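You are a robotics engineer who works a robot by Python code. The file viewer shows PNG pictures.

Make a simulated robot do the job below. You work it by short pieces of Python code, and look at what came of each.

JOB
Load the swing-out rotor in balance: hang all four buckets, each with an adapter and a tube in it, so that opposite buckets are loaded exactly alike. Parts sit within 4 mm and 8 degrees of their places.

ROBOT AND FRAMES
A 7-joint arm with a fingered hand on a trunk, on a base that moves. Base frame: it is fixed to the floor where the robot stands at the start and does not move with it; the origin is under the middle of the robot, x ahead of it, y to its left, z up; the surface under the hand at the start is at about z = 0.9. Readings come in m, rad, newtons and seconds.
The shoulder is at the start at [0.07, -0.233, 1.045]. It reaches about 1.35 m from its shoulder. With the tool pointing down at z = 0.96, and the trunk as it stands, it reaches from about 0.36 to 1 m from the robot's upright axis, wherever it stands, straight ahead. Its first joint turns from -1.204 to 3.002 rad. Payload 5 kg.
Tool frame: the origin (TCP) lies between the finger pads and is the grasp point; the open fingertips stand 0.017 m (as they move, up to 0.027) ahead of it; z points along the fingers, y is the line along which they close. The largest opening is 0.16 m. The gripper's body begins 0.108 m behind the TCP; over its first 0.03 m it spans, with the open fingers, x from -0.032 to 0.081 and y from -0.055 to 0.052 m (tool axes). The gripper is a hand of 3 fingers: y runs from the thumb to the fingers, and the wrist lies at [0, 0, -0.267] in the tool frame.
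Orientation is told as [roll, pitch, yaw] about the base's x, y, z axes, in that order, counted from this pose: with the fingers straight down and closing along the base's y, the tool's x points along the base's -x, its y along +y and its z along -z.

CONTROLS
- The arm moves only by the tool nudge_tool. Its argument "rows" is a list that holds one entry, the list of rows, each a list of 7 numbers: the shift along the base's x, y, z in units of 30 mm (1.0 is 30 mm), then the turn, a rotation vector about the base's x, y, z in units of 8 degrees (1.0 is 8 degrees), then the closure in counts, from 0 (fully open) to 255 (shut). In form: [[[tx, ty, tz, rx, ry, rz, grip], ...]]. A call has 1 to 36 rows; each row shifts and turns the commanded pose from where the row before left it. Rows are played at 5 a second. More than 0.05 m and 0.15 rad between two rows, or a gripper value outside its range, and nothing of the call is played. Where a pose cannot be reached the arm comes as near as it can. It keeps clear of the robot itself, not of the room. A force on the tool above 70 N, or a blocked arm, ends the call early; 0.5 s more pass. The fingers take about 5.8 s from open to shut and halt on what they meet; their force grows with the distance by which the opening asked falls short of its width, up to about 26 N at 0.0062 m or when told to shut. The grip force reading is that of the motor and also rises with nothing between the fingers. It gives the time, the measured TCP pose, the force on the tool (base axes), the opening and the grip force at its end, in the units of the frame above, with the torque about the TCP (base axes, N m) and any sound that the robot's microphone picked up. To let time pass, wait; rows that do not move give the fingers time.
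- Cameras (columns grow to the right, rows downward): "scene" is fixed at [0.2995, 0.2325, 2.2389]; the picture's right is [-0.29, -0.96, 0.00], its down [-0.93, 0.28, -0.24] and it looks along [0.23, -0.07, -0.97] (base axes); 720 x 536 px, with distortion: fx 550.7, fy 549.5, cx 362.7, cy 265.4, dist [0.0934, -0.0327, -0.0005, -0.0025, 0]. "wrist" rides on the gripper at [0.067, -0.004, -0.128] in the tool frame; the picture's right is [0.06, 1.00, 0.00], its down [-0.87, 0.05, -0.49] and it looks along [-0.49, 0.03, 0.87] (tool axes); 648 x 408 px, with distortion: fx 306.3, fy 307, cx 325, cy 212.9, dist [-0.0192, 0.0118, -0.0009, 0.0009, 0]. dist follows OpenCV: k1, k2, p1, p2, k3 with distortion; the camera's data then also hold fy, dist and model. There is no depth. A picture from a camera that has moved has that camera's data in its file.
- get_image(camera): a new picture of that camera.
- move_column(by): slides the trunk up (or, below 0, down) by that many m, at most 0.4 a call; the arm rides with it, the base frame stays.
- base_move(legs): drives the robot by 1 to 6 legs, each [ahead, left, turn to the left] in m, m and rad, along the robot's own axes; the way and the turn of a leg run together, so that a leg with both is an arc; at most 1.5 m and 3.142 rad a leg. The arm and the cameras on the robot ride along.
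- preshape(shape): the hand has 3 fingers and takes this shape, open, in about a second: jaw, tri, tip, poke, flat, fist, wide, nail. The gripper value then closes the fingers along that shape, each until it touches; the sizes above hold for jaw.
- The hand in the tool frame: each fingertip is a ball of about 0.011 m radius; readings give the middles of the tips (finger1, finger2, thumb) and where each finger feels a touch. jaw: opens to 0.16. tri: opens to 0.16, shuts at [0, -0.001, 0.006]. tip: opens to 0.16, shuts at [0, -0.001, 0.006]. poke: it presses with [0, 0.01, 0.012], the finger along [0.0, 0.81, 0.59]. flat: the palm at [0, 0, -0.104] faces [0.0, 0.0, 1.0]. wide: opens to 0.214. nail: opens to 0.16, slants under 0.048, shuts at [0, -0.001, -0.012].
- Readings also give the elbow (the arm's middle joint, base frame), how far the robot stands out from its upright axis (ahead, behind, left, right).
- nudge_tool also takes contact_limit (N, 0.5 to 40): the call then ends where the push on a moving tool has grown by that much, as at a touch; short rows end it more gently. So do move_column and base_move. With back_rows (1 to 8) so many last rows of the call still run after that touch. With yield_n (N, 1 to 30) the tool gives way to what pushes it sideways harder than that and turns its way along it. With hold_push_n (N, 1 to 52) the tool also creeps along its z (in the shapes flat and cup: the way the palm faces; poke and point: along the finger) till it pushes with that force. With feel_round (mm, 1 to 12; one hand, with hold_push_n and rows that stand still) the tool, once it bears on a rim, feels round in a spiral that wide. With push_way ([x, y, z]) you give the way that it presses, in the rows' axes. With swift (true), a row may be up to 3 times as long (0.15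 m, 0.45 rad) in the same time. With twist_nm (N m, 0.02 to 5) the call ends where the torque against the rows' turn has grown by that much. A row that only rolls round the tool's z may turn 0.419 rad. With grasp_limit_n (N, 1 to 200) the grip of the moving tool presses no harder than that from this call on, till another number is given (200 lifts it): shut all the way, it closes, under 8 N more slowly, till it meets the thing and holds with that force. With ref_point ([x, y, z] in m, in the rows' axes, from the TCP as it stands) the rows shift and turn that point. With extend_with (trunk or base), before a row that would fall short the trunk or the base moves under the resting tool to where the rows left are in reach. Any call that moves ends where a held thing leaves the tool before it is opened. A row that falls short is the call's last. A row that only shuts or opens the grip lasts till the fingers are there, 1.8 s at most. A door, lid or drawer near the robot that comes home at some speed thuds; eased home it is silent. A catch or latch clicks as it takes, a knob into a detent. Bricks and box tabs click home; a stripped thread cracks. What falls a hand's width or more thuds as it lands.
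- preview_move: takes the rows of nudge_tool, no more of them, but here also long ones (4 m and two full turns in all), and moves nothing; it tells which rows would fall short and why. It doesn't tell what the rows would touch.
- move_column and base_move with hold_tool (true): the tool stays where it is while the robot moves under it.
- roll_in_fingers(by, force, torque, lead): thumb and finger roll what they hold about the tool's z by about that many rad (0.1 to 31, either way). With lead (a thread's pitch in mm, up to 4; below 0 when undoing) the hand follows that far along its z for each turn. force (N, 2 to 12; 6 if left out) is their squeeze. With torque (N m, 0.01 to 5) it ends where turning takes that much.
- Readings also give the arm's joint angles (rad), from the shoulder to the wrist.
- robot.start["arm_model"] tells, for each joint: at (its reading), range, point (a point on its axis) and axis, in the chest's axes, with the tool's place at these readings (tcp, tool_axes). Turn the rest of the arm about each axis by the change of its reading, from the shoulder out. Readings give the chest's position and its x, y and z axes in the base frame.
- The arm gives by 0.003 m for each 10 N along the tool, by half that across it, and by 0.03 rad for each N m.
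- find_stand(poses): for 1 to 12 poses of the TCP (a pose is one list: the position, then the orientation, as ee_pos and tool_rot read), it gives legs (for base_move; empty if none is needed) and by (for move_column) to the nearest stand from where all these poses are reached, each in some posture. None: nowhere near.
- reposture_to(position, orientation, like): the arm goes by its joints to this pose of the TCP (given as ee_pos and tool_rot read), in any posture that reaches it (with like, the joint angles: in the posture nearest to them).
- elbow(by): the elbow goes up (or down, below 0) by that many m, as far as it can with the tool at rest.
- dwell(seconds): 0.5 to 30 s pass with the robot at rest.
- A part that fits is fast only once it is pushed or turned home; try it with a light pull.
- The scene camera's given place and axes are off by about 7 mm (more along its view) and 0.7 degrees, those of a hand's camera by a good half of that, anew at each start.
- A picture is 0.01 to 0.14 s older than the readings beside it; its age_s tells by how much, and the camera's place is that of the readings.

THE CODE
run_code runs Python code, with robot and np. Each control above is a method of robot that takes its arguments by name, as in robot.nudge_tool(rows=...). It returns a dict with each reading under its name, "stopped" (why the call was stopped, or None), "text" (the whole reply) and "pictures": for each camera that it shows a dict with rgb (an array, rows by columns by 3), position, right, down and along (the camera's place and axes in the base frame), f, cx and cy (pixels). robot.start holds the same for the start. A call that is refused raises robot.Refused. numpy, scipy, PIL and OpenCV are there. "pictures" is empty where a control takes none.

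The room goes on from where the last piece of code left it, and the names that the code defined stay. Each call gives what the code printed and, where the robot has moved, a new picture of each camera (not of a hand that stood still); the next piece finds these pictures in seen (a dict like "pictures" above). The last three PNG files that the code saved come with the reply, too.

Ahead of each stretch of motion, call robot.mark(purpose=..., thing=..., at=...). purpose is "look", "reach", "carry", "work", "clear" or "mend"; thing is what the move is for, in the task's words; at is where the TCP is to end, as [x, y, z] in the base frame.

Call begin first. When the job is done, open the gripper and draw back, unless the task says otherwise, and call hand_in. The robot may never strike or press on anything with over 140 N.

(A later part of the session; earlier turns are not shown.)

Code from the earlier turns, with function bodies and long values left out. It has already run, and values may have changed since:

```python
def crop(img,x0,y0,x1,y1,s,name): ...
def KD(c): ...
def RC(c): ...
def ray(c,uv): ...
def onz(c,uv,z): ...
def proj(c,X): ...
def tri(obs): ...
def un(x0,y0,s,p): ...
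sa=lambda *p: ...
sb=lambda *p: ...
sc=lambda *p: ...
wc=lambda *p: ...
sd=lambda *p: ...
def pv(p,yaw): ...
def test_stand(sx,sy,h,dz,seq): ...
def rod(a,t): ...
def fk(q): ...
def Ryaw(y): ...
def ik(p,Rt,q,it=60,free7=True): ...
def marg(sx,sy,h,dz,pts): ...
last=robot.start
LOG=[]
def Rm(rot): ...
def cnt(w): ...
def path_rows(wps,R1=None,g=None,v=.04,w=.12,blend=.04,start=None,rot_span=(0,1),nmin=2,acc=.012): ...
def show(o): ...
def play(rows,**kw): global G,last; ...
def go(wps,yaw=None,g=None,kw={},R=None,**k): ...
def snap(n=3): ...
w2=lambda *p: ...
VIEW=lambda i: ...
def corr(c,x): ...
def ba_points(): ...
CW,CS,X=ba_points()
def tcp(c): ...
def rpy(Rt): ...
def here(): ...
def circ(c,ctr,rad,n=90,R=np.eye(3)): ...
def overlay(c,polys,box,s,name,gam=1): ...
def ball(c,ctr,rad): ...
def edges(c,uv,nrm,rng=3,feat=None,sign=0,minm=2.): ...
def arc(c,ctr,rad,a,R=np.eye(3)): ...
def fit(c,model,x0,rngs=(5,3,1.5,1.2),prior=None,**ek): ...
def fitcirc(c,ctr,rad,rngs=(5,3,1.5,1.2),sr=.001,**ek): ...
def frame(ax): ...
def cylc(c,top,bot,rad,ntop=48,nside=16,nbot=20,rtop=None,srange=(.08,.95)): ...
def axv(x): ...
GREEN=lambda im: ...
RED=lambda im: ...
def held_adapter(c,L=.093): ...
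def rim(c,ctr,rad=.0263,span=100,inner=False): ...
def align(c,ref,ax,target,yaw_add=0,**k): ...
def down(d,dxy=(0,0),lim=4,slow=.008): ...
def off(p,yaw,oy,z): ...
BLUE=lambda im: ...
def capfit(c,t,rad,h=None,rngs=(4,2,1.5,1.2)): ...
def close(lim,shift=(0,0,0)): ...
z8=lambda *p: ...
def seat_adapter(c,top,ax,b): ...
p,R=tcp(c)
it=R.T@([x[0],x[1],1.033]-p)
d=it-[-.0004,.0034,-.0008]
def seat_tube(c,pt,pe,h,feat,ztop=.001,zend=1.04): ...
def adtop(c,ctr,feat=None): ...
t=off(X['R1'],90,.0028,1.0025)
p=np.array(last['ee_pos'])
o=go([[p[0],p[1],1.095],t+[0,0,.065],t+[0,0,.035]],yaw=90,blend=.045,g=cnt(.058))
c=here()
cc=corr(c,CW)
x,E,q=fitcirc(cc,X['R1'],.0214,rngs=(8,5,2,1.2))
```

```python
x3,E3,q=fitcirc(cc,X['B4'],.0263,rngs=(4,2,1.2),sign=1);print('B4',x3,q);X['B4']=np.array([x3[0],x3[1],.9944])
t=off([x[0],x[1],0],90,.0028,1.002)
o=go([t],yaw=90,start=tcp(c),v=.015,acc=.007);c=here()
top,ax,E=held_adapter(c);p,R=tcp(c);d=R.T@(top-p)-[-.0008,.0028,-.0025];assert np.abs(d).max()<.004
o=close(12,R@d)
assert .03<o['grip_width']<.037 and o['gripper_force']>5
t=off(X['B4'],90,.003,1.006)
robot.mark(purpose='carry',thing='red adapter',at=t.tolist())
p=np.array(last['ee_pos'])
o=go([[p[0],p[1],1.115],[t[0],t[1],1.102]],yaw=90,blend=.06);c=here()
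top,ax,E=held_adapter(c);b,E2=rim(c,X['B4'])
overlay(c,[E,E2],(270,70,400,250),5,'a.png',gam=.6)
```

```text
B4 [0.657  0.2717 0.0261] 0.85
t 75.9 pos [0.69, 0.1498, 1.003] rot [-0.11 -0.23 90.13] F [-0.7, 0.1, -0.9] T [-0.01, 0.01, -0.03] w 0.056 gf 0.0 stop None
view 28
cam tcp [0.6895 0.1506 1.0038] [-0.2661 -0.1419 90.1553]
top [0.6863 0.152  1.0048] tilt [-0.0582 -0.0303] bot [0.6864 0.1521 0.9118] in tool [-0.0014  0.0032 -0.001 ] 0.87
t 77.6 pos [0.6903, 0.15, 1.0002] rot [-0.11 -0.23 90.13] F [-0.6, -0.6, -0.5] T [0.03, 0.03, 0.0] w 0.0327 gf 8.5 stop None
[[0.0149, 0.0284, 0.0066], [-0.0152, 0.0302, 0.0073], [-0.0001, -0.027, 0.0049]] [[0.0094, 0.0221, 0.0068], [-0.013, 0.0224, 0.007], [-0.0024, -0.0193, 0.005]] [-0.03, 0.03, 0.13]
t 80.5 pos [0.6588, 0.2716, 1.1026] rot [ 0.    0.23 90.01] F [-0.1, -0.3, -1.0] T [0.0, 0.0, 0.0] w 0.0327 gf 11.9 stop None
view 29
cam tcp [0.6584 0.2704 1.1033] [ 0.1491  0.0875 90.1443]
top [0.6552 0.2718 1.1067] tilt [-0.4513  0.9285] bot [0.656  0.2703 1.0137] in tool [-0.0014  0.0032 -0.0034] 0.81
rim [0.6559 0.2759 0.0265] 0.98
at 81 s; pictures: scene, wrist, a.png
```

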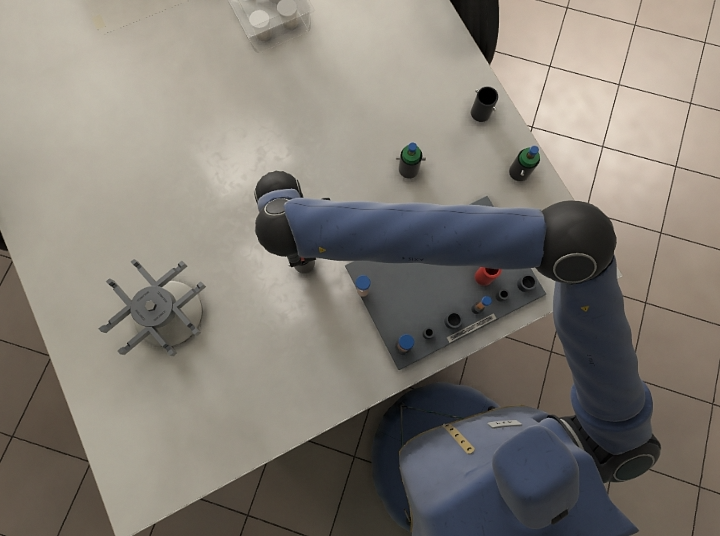

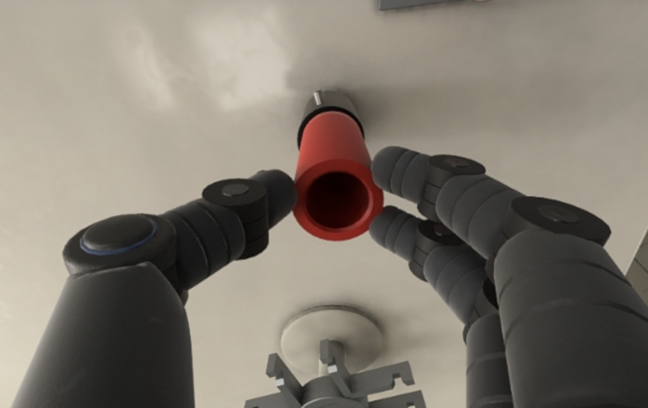

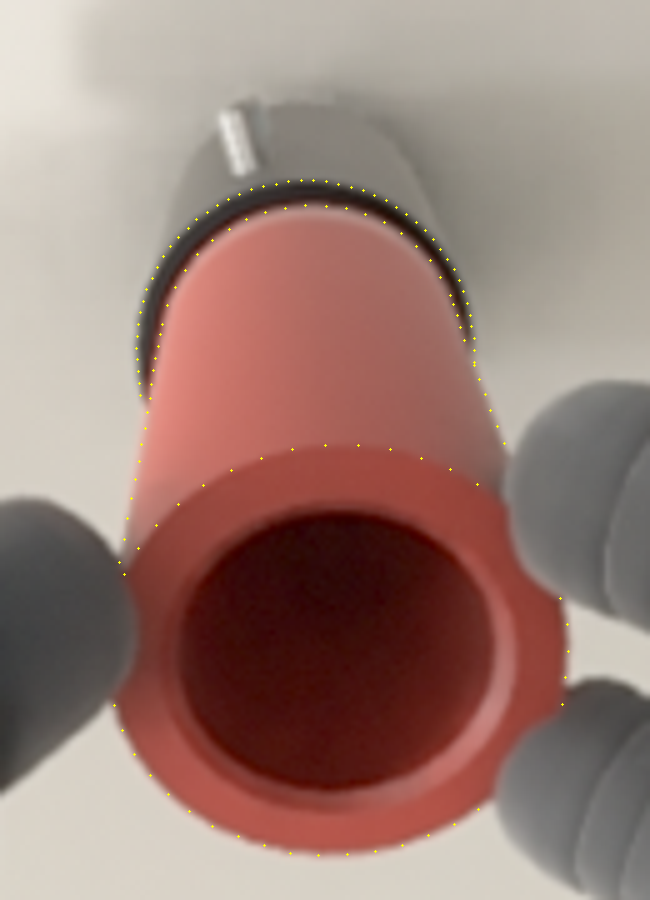

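```python
b,top=seat_adapter(c,top,ax,b)
crop(LOG[29]['rgb'],235,295,435,408,6,'c.png')
```

```text
t 81.7 pos [0.6612, 0.274, 1.0876] rot [ 0.29 -0.74 90.07] F [0.0, 0.1, -0.5] T [0.04, 0.01, 0.03] w 0.0327 gf 12.0 stop None
view 30
cam tcp [0.66   0.2753 1.0874] [ 0.2763 -0.7179 90.1448]
top [0.6568 0.2766 1.0908] tilt [-0.3281  0.1394] bot [0.6574 0.2764 0.9978] in tool [-0.0014  0.0032 -0.0034] 0.77
rim [0.6567 0.2763 0.0263] 1.0
t 86.6 pos [0.6598, 0.2751, 1.0052] rot [ 0.29 -0.74 90.07] F [-0.1, 0.0, 0.8] T [0.02, -0.02, 0.0] w 0.033 gf 10.0 stop stopped in row 21: the force on the tool changed by as much as was asked; the commanded pose now lies on the row's line, as far along as the tool got
view 31
cam tcp [0.6583 0.2755 1.0056] [ 0.3316 -0.8406 90.0887]
top [0.6552 0.2752 1.0127] tilt [0.8875 3.2589] bot [0.6538 0.2699 0.9199] in tool [ 0.0002  0.0031 -0.0071] 0.49
at 87 s; pictures: scene, wrist, a.png, b.png, c.png
```

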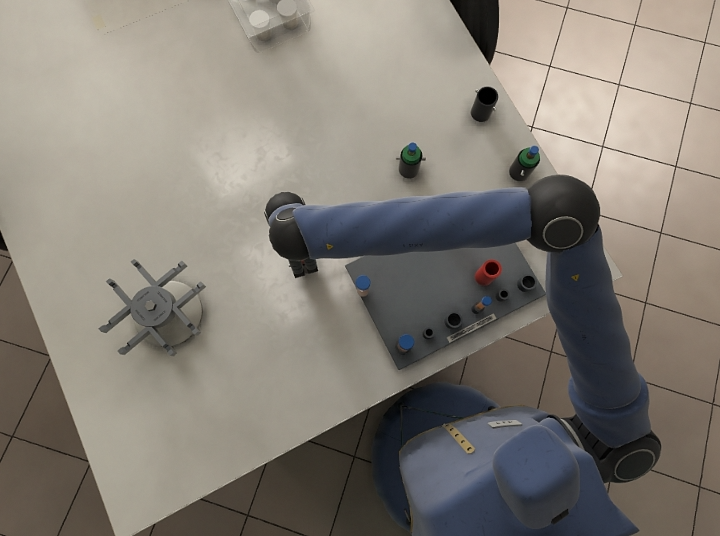

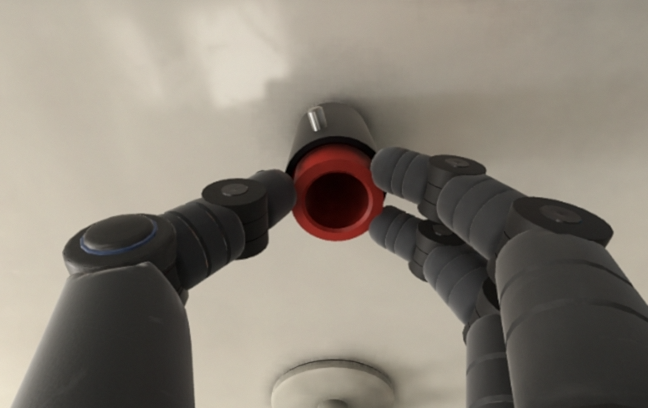

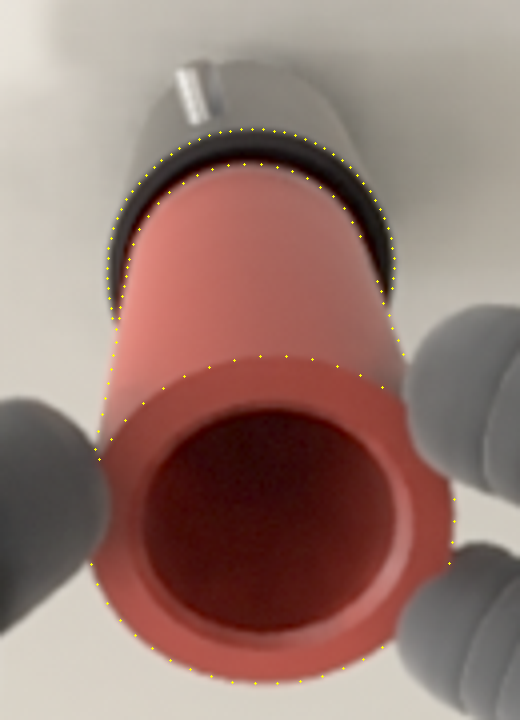

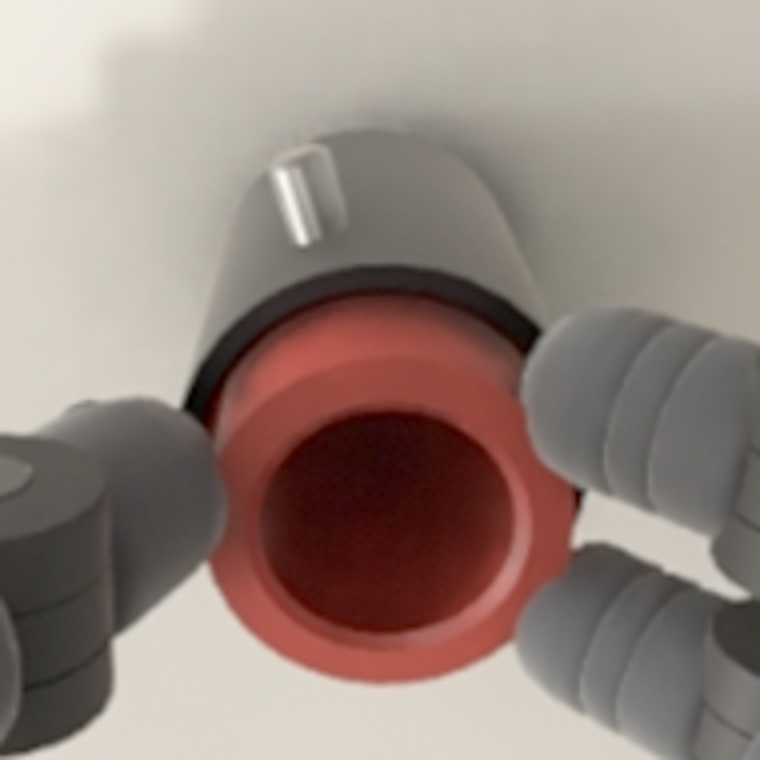

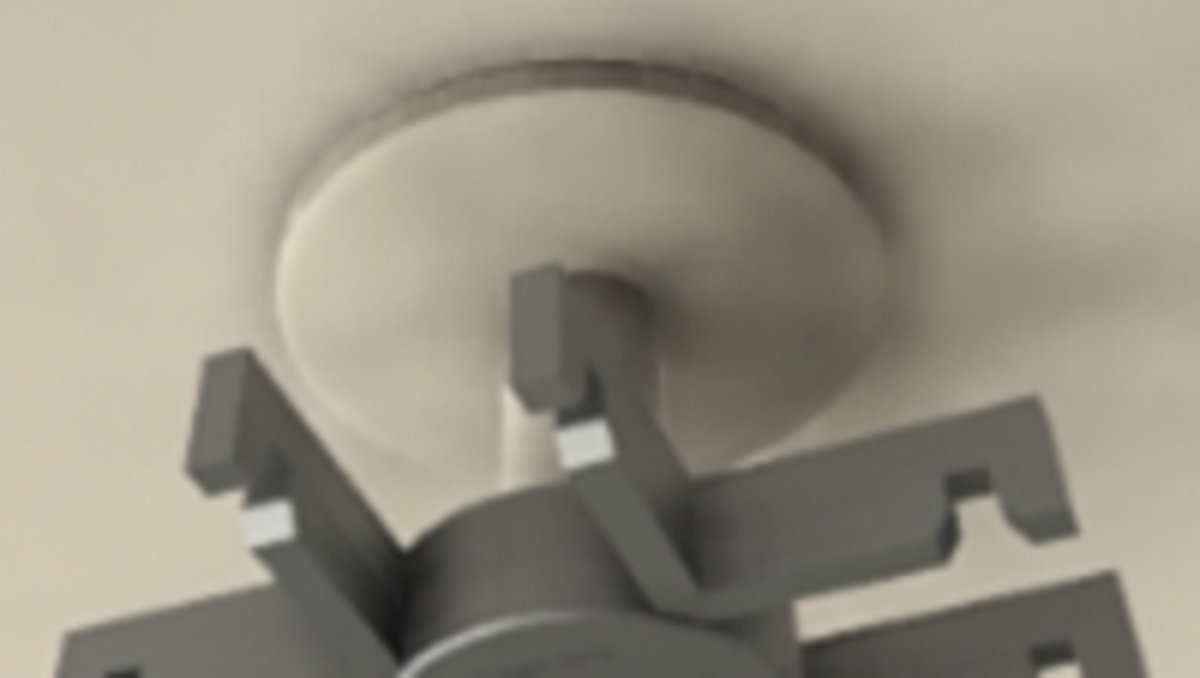

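```python
X['B4']=np.array([.6562,.276,.9944])
robot.mark(purpose='clear',thing='red adapter',at=[.6595,.275,1.04])
play([[0,0,0,0,0,0,cnt(.047)]])
t=off(X['L1'],90,.003,1.0315)
robot.mark(purpose='reach',thing='large full tube',at=t.tolist())
p=np.array(last['ee_pos'])
o=go([[p[0],p[1],1.085],t+[0,0,.04]],yaw=90,blend=.04);c=here()
x,E,q=capfit(c,X['L1'],.0161,rngs=(8,5,2,1.2));print(x,q)
overlay(c,[E],(220,70,450,280),4,'a.png')
```

```text
t 87.8 pos [0.6598, 0.2752, 1.0048] rot [ 0.29 -0.74 90.07] F [0.1, -1.0, -0.5] T [0.02, 0.0, 0.01] w 0.0489 gf 0.0 stop None
t 90.2 pos [0.543, 0.1569, 1.0734] rot [ 0.   -0.17 89.95] F [1.1, 0.6, 0.2] T [-0.03, 0.0, -0.01] w 0.0486 gf 0.1 stop None
view 32
cam tcp [0.5426 0.1578 1.0728] [ 0.0336 -0.2468 89.9607]
[0.5412 0.1591 0.0162 0.0115] 0.9705882352941176
at 90 s; pictures: scene, wrist, a.png
```

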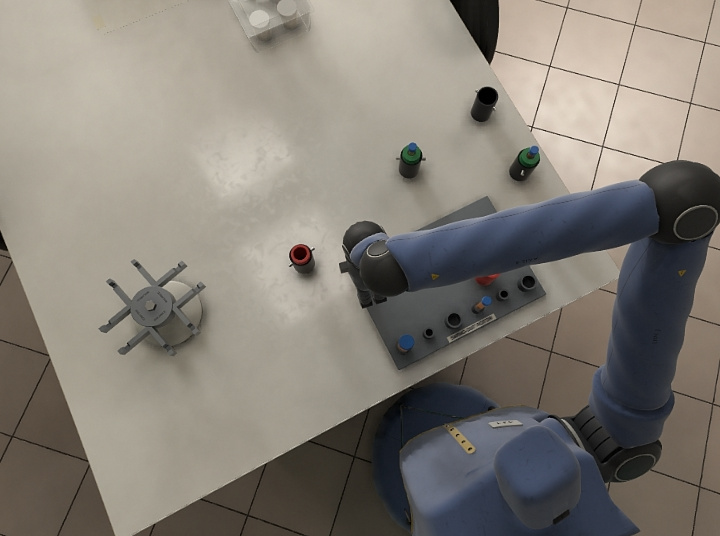

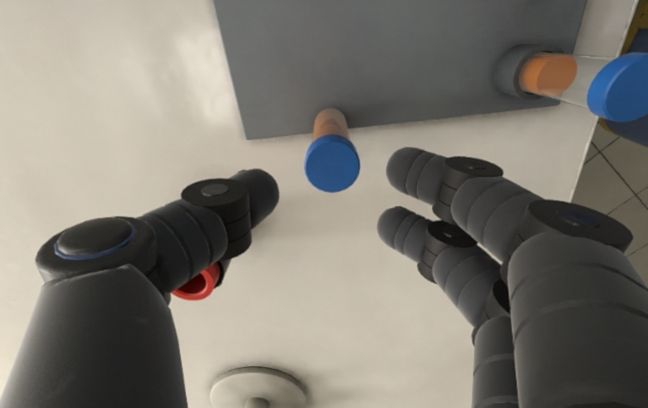

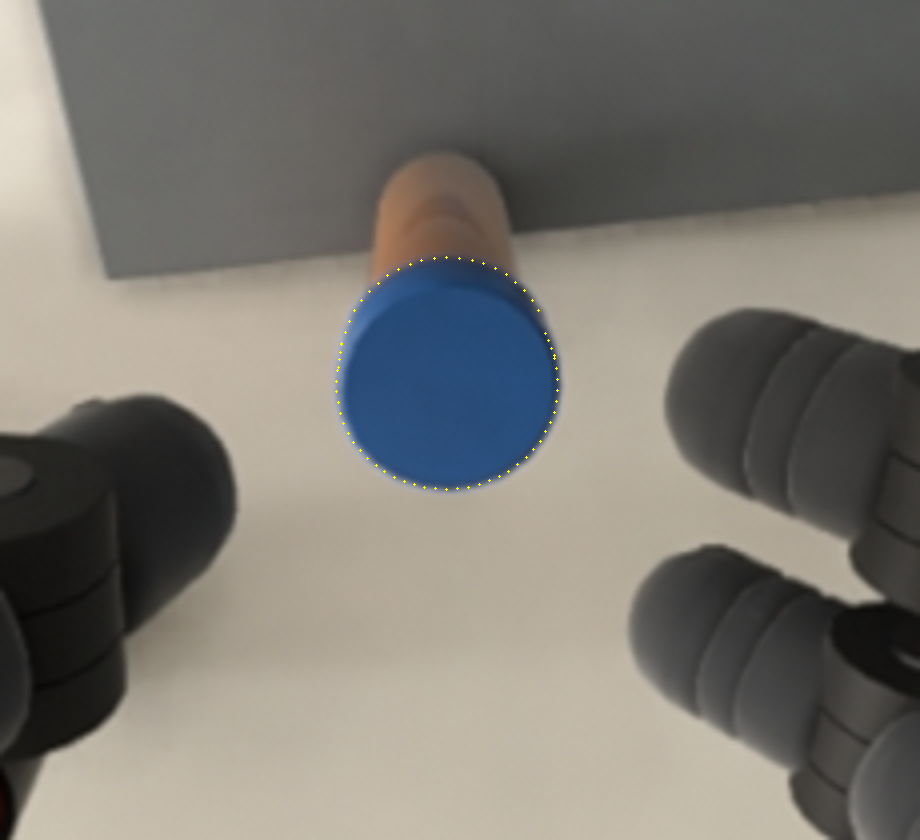

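```python
t=off([x[0],x[1],0],90,.003,1.032)
o=go([t],yaw=90,start=tcp(c),v=.015,acc=.007,g=cnt(.044));c=here()
p,R=tcp(c);x,E,q=capfit(c,[x[0],x[1],1.032],.0161,rngs=(6,4,2,1.2));it=R.T@([x[0],x[1],1.032]-p);print(x,q,it)
d=it-[-.0007,.003,0];assert q>.7 and np.abs(d).max()<.004
o=close(10,R@(d*[1,1,.6]));c=here()
overlay(c,[],(220,70,450,280),4,'a.png')
```

```text
t 91.7 pos [0.5445, 0.1566, 1.0319] rot [ 0.17  0.34 89.95] F [-1.0, -0.6, 0.0] T [-0.01, -0.02, -0.01] w 0.0424 gf 0.0 stop None
view 33
cam tcp [0.5449 0.1576 1.0315] [ 0.2218  0.2703 89.9637]
[0.5424 0.1579 0.016  0.0124] 0.9705882352941176 [-0.0003  0.0026 -0.0005]
t 94.4 pos [0.5458, 0.1558, 1.0315] rot [ 0.17  0.34 89.95] F [0.1, 0.4, 0.0] T [-0.01, -0.02, 0.02] w 0.0218 gf 9.4 stop None
[[0.0151, 0.0184, 0.0055], [-0.0154, 0.0218, 0.0068], [-0.0007, -0.0252, 0.0047]] [[0.0103, 0.0126, 0.0069], [-0.0102, 0.0142, 0.0068], [-0.0009, -0.0161, 0.0072]] [0.23, -0.15, -0.13]
view 34
cam tcp [0.5452 0.155  1.0323] [ 0.2108  0.2931 89.9278]
at 94 s; pictures: scene, wrist, a.png
```

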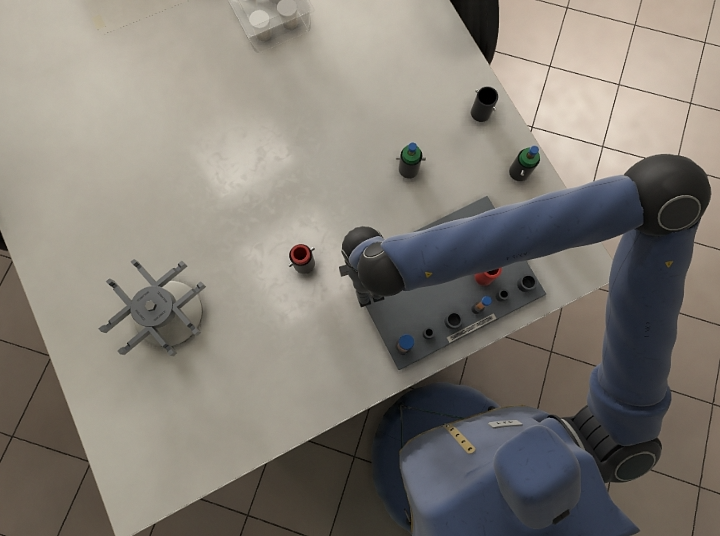

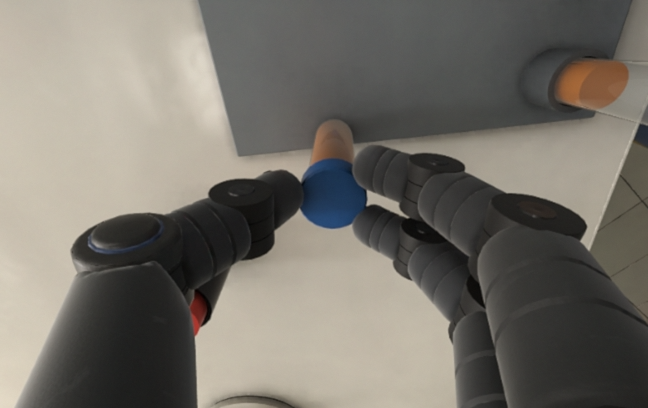

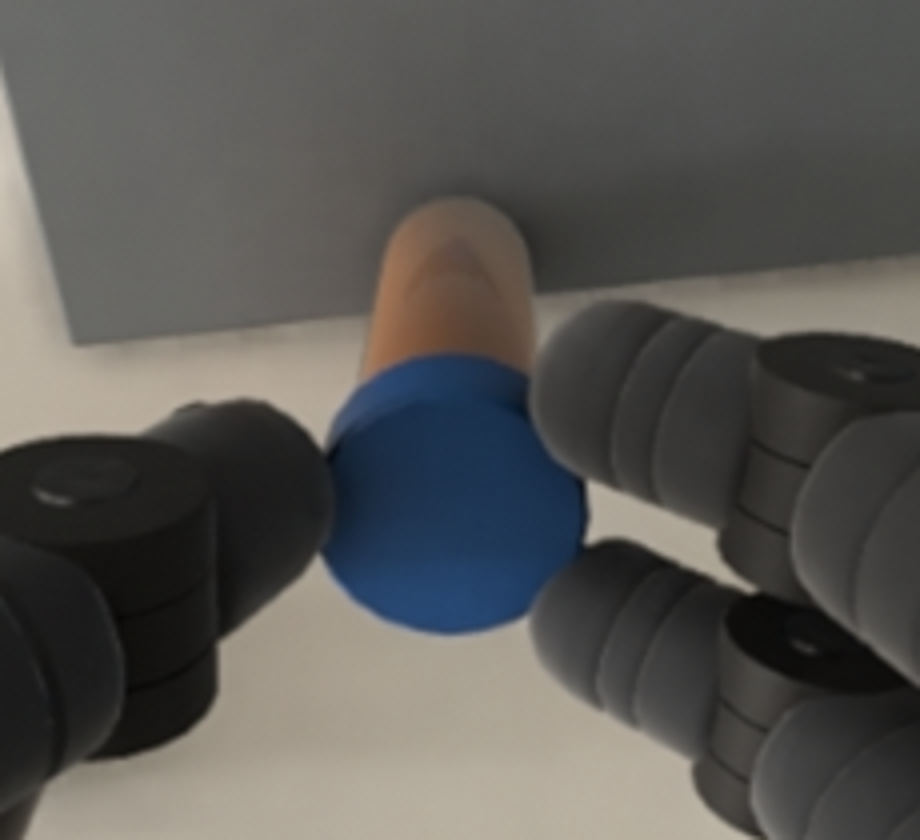

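```python
t=off(X['B4'],90,.002,1.04)
robot.mark(purpose='carry',thing='large full tube',at=t.tolist())
p=np.array(last['ee_pos'])
o=go([[p[0],p[1],1.155],[t[0],t[1],1.142]],yaw=90,blend=.07,v=.035);c=here()
print(o['fingertips'],o.get('touch'))
overlay(c,[],(280,70,400,240),8,'a.png',gam=.8)
crop(c['rgb'],225,265,445,408,6,'c.png')
```

```text
t 96.8 pos [0.659, 0.2767, 1.1428] rot [ 0.11 -0.11 90.01] F [0.9, -0.4, -0.7] T [0.0, 0.0, 0.0] w 0.0219 gf 10.4 stop None
view 35
cam tcp [0.6597 0.2777 1.1428] [-0.0306 -0.1424 90.0204]
[[0.0148, 0.0176, 0.0059], [-0.0154, 0.0218, 0.0068], [-0.0007, -0.0252, 0.0047]] [[0.0095, 0.0121, 0.007], [-0.0116, 0.0134, 0.0069], [-0.0012, -0.0161, 0.0068]]
at 97 s; pictures: scene, wrist, a.png, c.png
```

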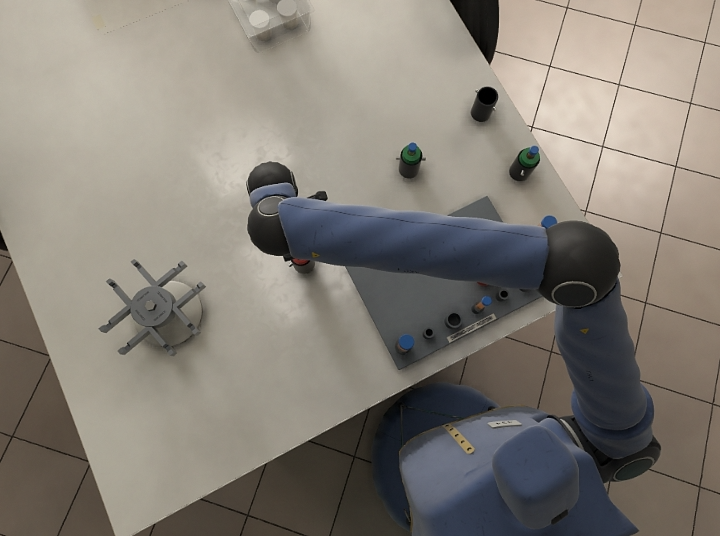

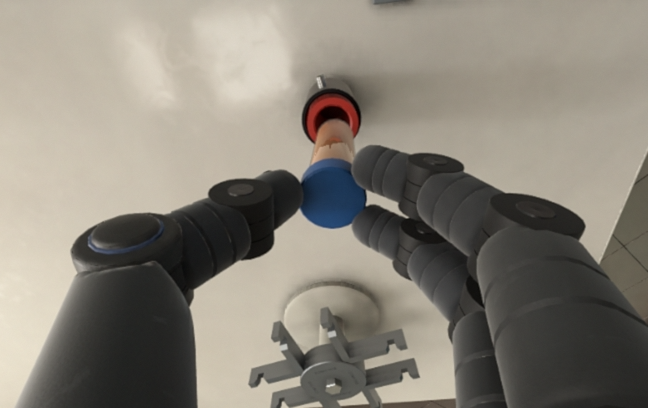

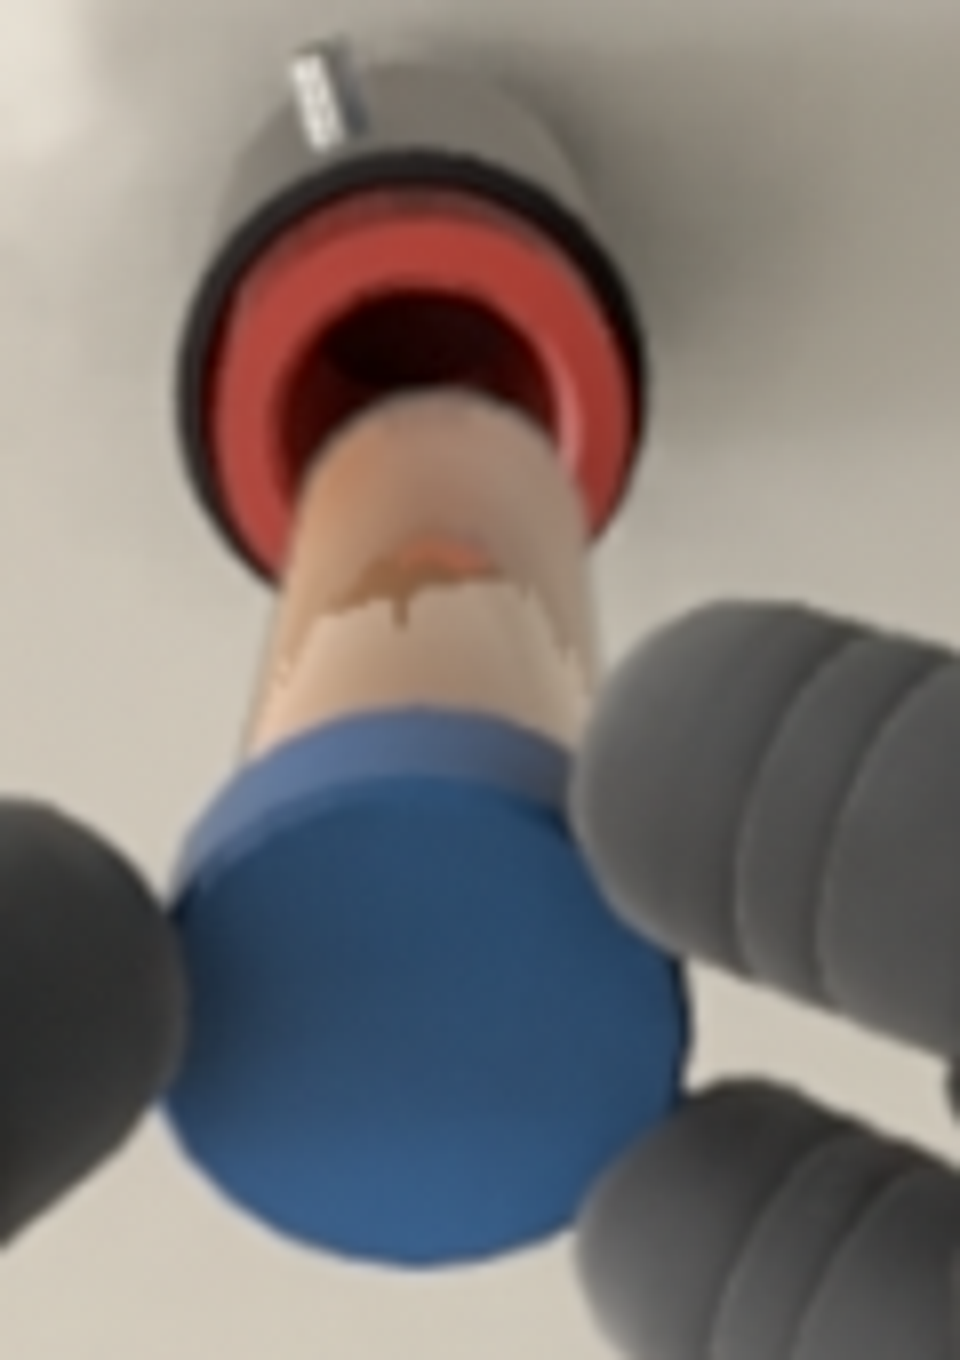

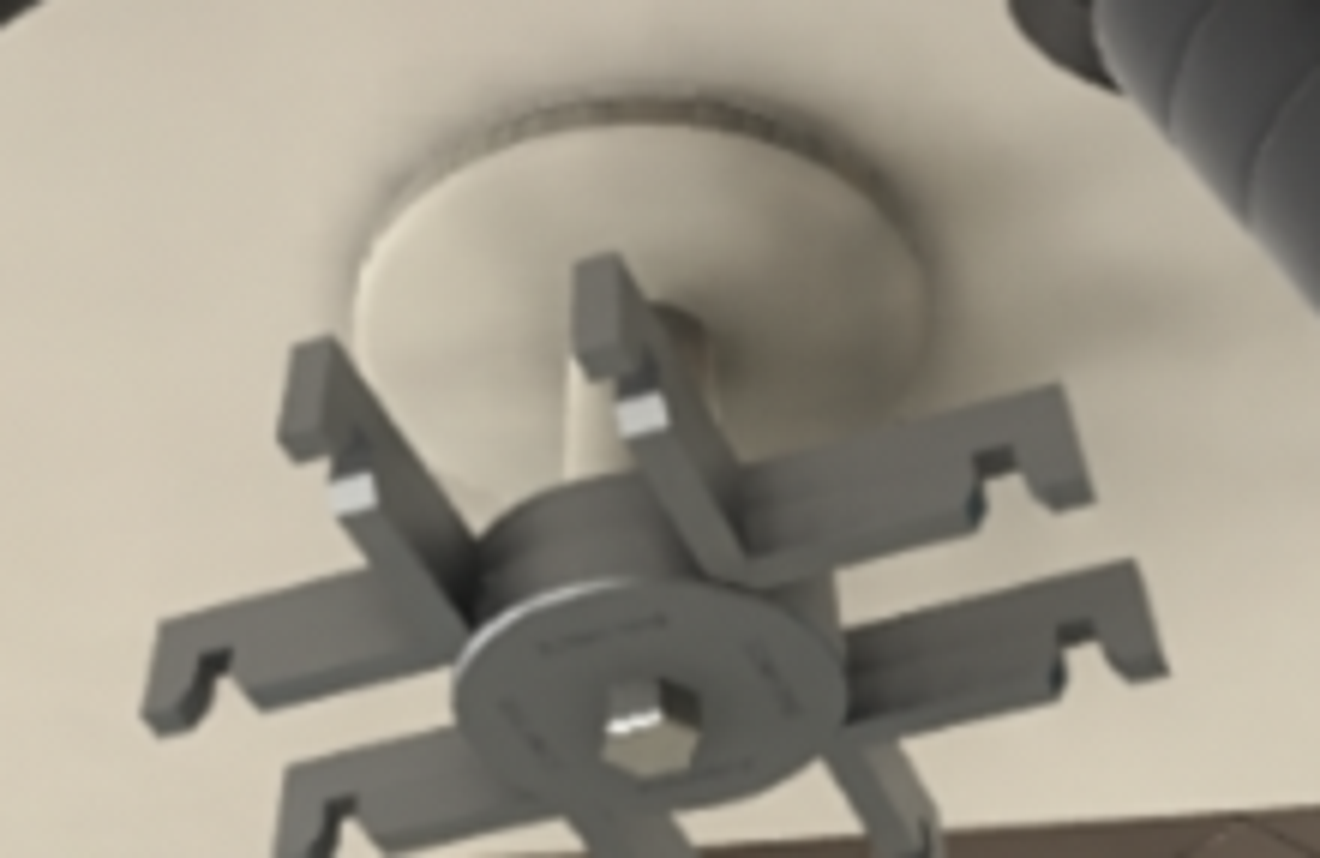

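```python
h=seat_tube(c,z8(425,1034),z8(440,531),X['B4'],RED,.0003,zend=1.037)
```

```text
rim [0.6571 0.2765 0.0263] 0.98
rim [0.6571 0.2765 0.0263] 0.98
[0.6585 0.2788 1.1431] [0.6551 0.2771 1.0431]
t 97.8 pos [0.657, 0.2743, 1.1249] rot [-2.18 -1.26 89.9 ] F [0.3, -0.6, 0.6] T [-0.03, -0.02, 0.0] w 0.0214 gf 9.5 stop None
view 36
cam tcp [0.6562 0.2752 1.1242] [-2.0272 -1.181  89.8338]
rim [0.6555 0.2768 0.0264] 1.0
rim [0.6555 0.2768 0.0264] 1.0
[0.655  0.2763 1.1245] [0.6551 0.2764 1.0245]
t 102.5 pos [0.6561, 0.2727, 1.041] rot [-2.18 -1.26 90.01] F [-0.4, -0.1, -0.1] T [0.02, -0.01, 0.03] w 0.0219 gf 9.9 stop stopped in row 21: the force on the tool changed by as much as was asked; the commanded pose now lies on the row's line, as far along as the tool got
view 37
cam tcp [0.656  0.2754 1.042 ] [-2.0451 -1.2066 89.9685]
[[0.0148, 0.0188, 0.0057], [-0.0147, 0.0207, 0.0051], [-0.0007, -0.0252, 0.0047]] [[0.0104, 0.0115, 0.0072], [-0.0092, 0.0152, 0.0074], [-0.0016, -0.0164, 0.0071]]
at 102 s; pictures: scene, wrist, a.png, b.png
```

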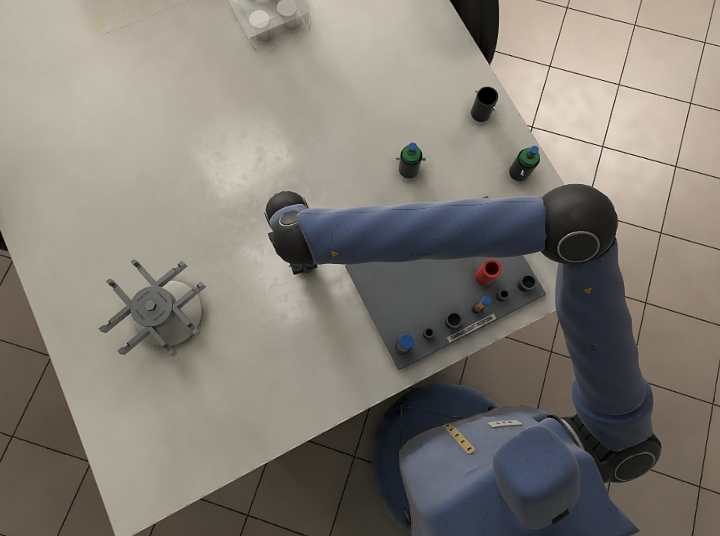

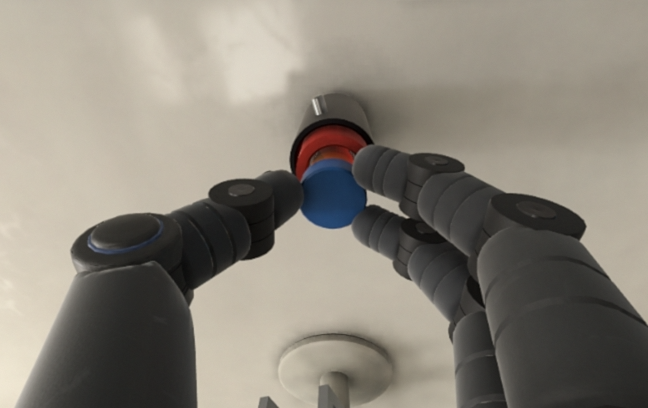

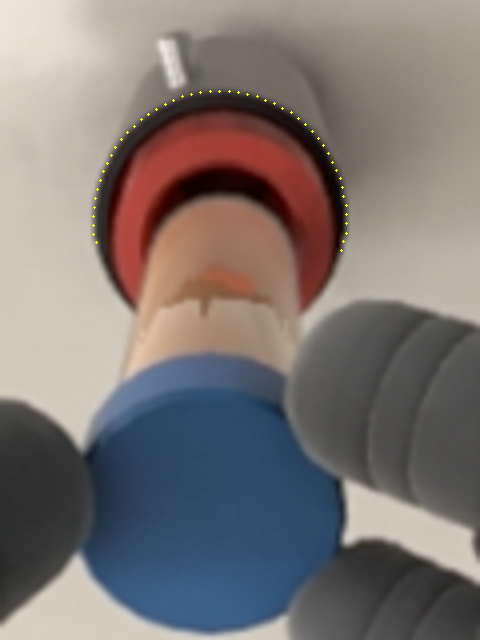

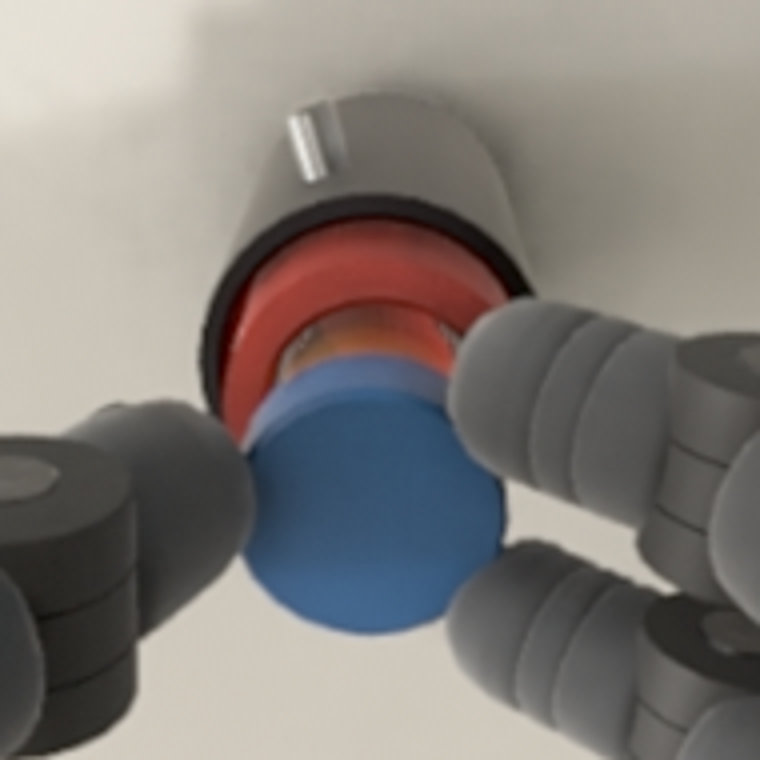

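```python
X['B4']=np.array([.6555,.2758,.9944])
robot.mark(purpose='clear',thing='large full tube',at=[.656,.274,1.07])
play([[0,0,0,0,0,0,cnt(.04)]])
X['R2']=np.array([.490,-.139,1.0123])
t=off(X['R2'],110,.0028,1.0095)
robot.mark(purpose='reach',thing='second red adapter',at=t.tolist())
p=np.array(last['ee_pos'])
o=go([[p[0],p[1],1.10],t+[0,0,.065],t+[0,0,.035]],yaw=110,blend=.045,g=cnt(.058));c=here()
cc=corr(c,CW);x,E,q=fitcirc(cc,X['R2'],.0214,rngs=(8,5,2,1.2));print(x,q)
overlay(c,[E],(0,0,648,408),2,'a.png')
```

```text
t 103.6 pos [0.656, 0.2728, 1.0408] rot [-2.18 -1.26 90.01] F [-0.2, 1.0, 0.5] T [-0.02, 0.03, 0.0] w 0.0394 gf 0.0 stop None
t 107.2 pos [0.4948, -0.138, 1.0445] rot [  0.     0.11 109.72] F [-0.1, -0.1, 0.6] T [0.05, 0.0, 0.0] w 0.0572 gf 0.0 stop None
view 38
cam tcp [ 0.4943 -0.1388  1.0431] [  0.0832   0.0472 109.8413]
[ 0.4897 -0.1394  0.0213] 0.9833333333333333
at 107 s; pictures: scene, wrist, a.png
```

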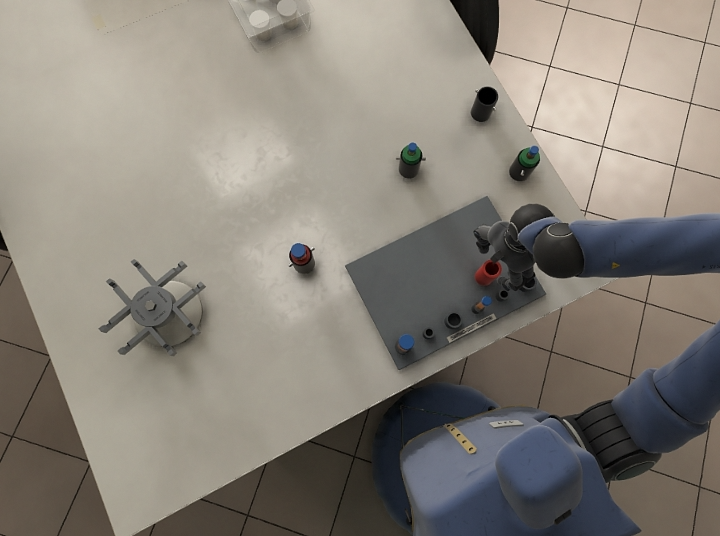

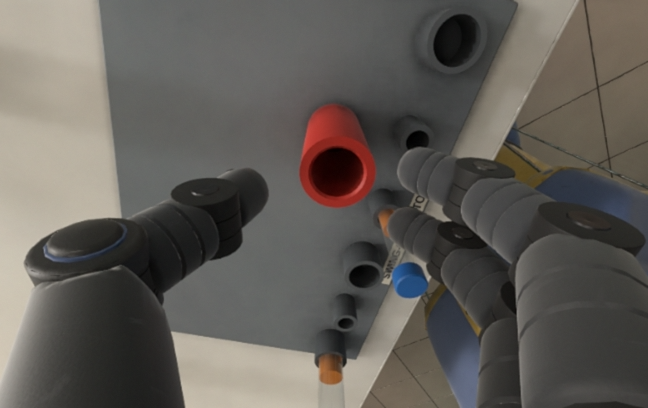

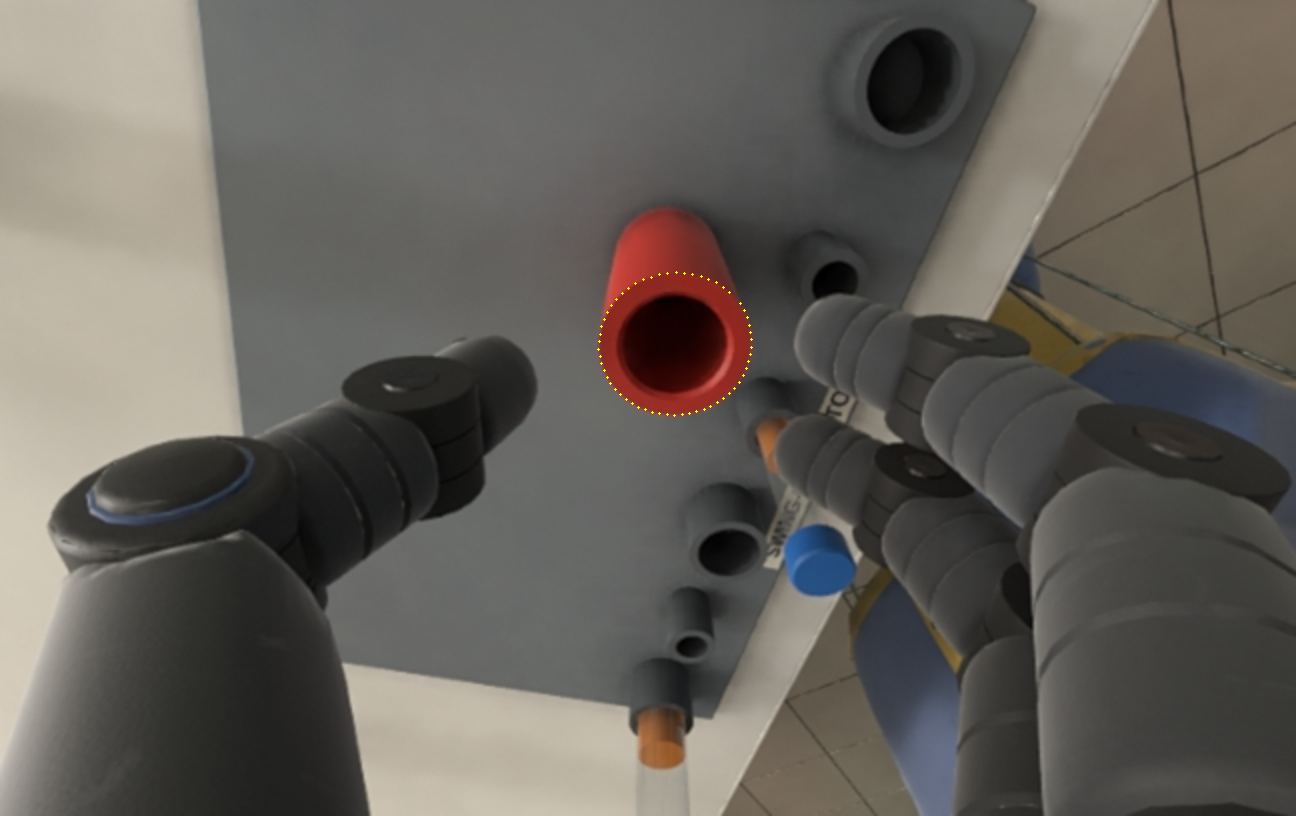

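```python
def column(by,**k):
    global last
    last=robot.move_column(by=by,**k);show(last);return last
t=off([x[0],x[1],0],110,.0028,1.0095)
o=go([t],yaw=110,start=tcp(c),v=.015,acc=.007);c=here()
top,ax,E=held_adapter(c);p,R=tcp(c);d=R.T@(top-p)-[-.001,.003,-.0025];assert np.abs(d).max()<.004
o=close(12,R@d)
assert .03<o['grip_width']<.037 and o['gripper_force']>5
X['B2']=np.array([.9145,-.285,.9944])
t=off(X['B2'],80,.003,1.006)
robot.mark(purpose='carry',thing='second red adapter',at=t.tolist())
column(.13)
o=go([[t[0],t[1],1.104]],yaw=80);c=here()
top,ax,E=held_adapter(c);b,E2=rim(c,X['B2']);b,E2=rim(c,b)
overlay(c,[E,E2],(270,70,400,250),5,'a.png',gam=.6)
print(o['joint angles'],o['trunk travel left (down, up)'])
```

```text
t 109.2 pos [0.4919, -0.1362, 1.0105] rot [  0.11   0.11 109.72] F [-0.2, 0.3, -0.1] T [0.01, -0.03, 0.01] w 0.0572 gf 0.1 stop None
view 39
cam tcp [ 0.4923 -0.1358  1.0107] [  0.1468  -0.0516 109.8372]
top [ 0.4897 -0.1383  1.0124] tilt [ 0.0015 -0.0977] bot [ 0.4897 -0.1382  0.9194] in tool [ 0.0015  0.0033 -0.0018] 0.96
t 110.5 pos [0.4944, -0.1391, 1.0101] rot [  0.11   0.   109.72] F [-1.6, 0.4, 0.8] T [0.05, 0.0, 0.0] w 0.0337 gf 8.7 stop None
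[[0.015, 0.0261, 0.0057], [-0.0151, 0.028, 0.0071], [-0.0005, -0.03, 0.005]] [[0.0104, 0.0184, 0.0058], [-0.0116, 0.0193, 0.0064], [0.0008, -0.0206, 0.0058]] [-0.27, -0.13, 0.21]
t 112.7 pos [0.4946, -0.1401, 1.1397] rot [  0.     0.   109.72] F [-1.1, -0.4, -0.6] T [0.03, -0.02, 0.03] w 0.0331 gf 11.8 stop None
t 116.0 pos [0.918, -0.2862, 1.1038] rot [ 0.29 -0.11 80.33] F [-1.1, 0.7, 0.0] T [-0.02, 0.03, -0.02] w 0.0331 gf 11.9 stop None
view 40
cam tcp [ 0.9173 -0.2857  1.1028] [ 0.364  -0.2309 80.2792]
top [ 0.9156 -0.2841  1.1052] tilt [ 0.3569 -0.0191] bot [ 0.915  -0.2841  1.0122] in tool [-0.0013  0.0019 -0.0023] 0.75
rim [ 0.9149 -0.2865  0.0262] 1.0
rim [ 0.9149 -0.2865  0.0262] 0.98
[2.292, 0.375, -2.424, 1.274, -1.269, 0.785, -0.674] [-0.566, 0.374]
at 116 s; pictures: scene, wrist, a.png
```

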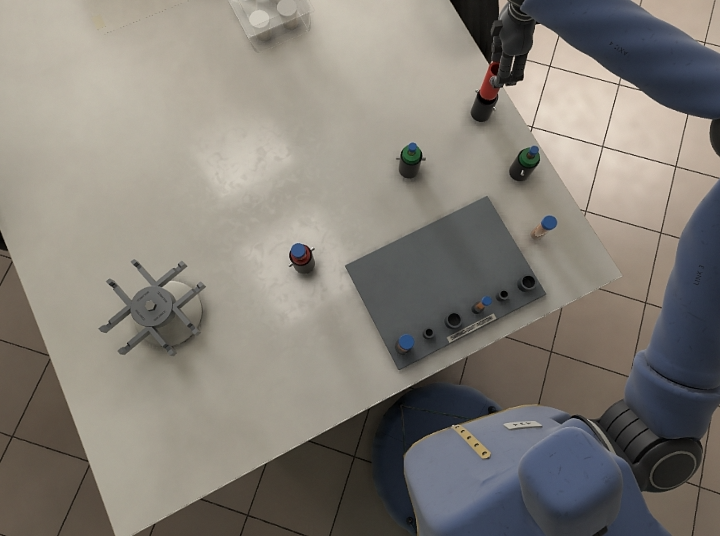

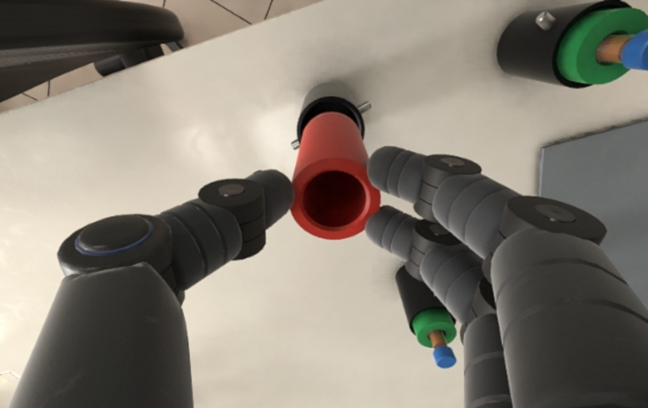

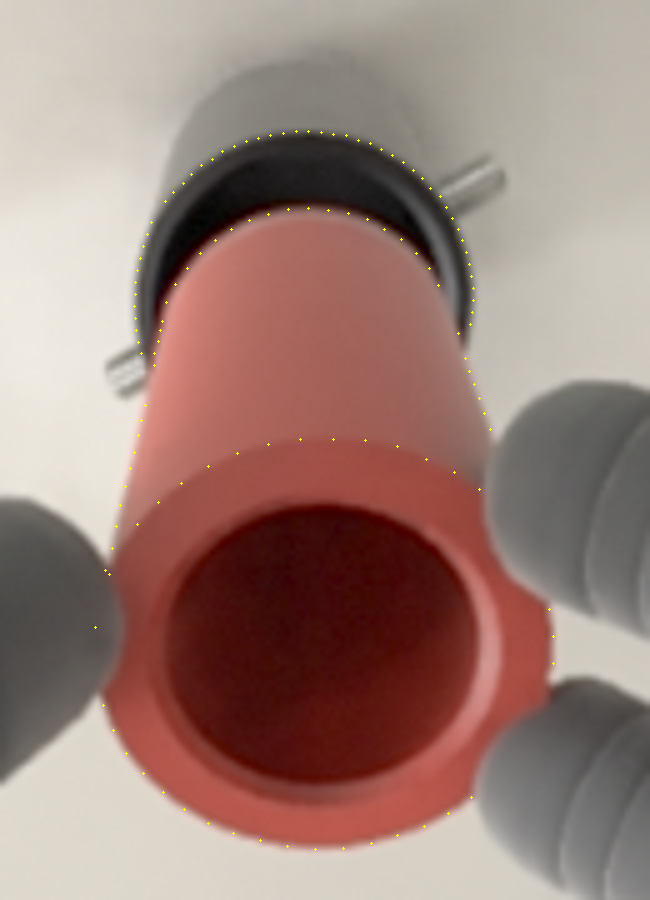

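```python
b,top=seat_adapter(c,top,ax,b)
```

```text
t 117.3 pos [0.9159, -0.2865, 1.0896] rot [-0.23 -0.23 80.27] F [0.8, -0.5, -0.2] T [0.04, 0.02, 0.01] w 0.0331 gf 11.5 stop None
view 41
cam tcp [ 0.9166 -0.2861  1.0902] [-0.2415 -0.129  80.3666]
top [ 0.9148 -0.2846  1.0927] tilt [-0.1925  0.1763] bot [ 0.9152 -0.2849  0.9997] in tool [-0.0012  0.0019 -0.0024] 0.77
rim [ 0.9159 -0.2853  0.0264] 1.0
t 122.1 pos [0.9168, -0.289, 1.0068] rot [-0.23 -0.23 80.27] F [1.1, 0.1, 0.3] T [0.02, -0.04, -0.03] w 0.0332 gf 12.3 stop stopped in row 21: the force on the tool changed by as much as was asked; the commanded pose now lies on the row's line, as far along as the tool got
view 42
cam tcp [ 0.9165 -0.2877  1.0059] [-0.1573 -0.1688 80.2517]
top [ 0.9148 -0.2877  1.0115] tilt [1.968  2.6459] bot [ 0.9116 -0.292   0.9187] in tool [ 0.0002  0.0017 -0.0056] 0.38
at 122 s; pictures: scene, wrist, a.png, b.png
```

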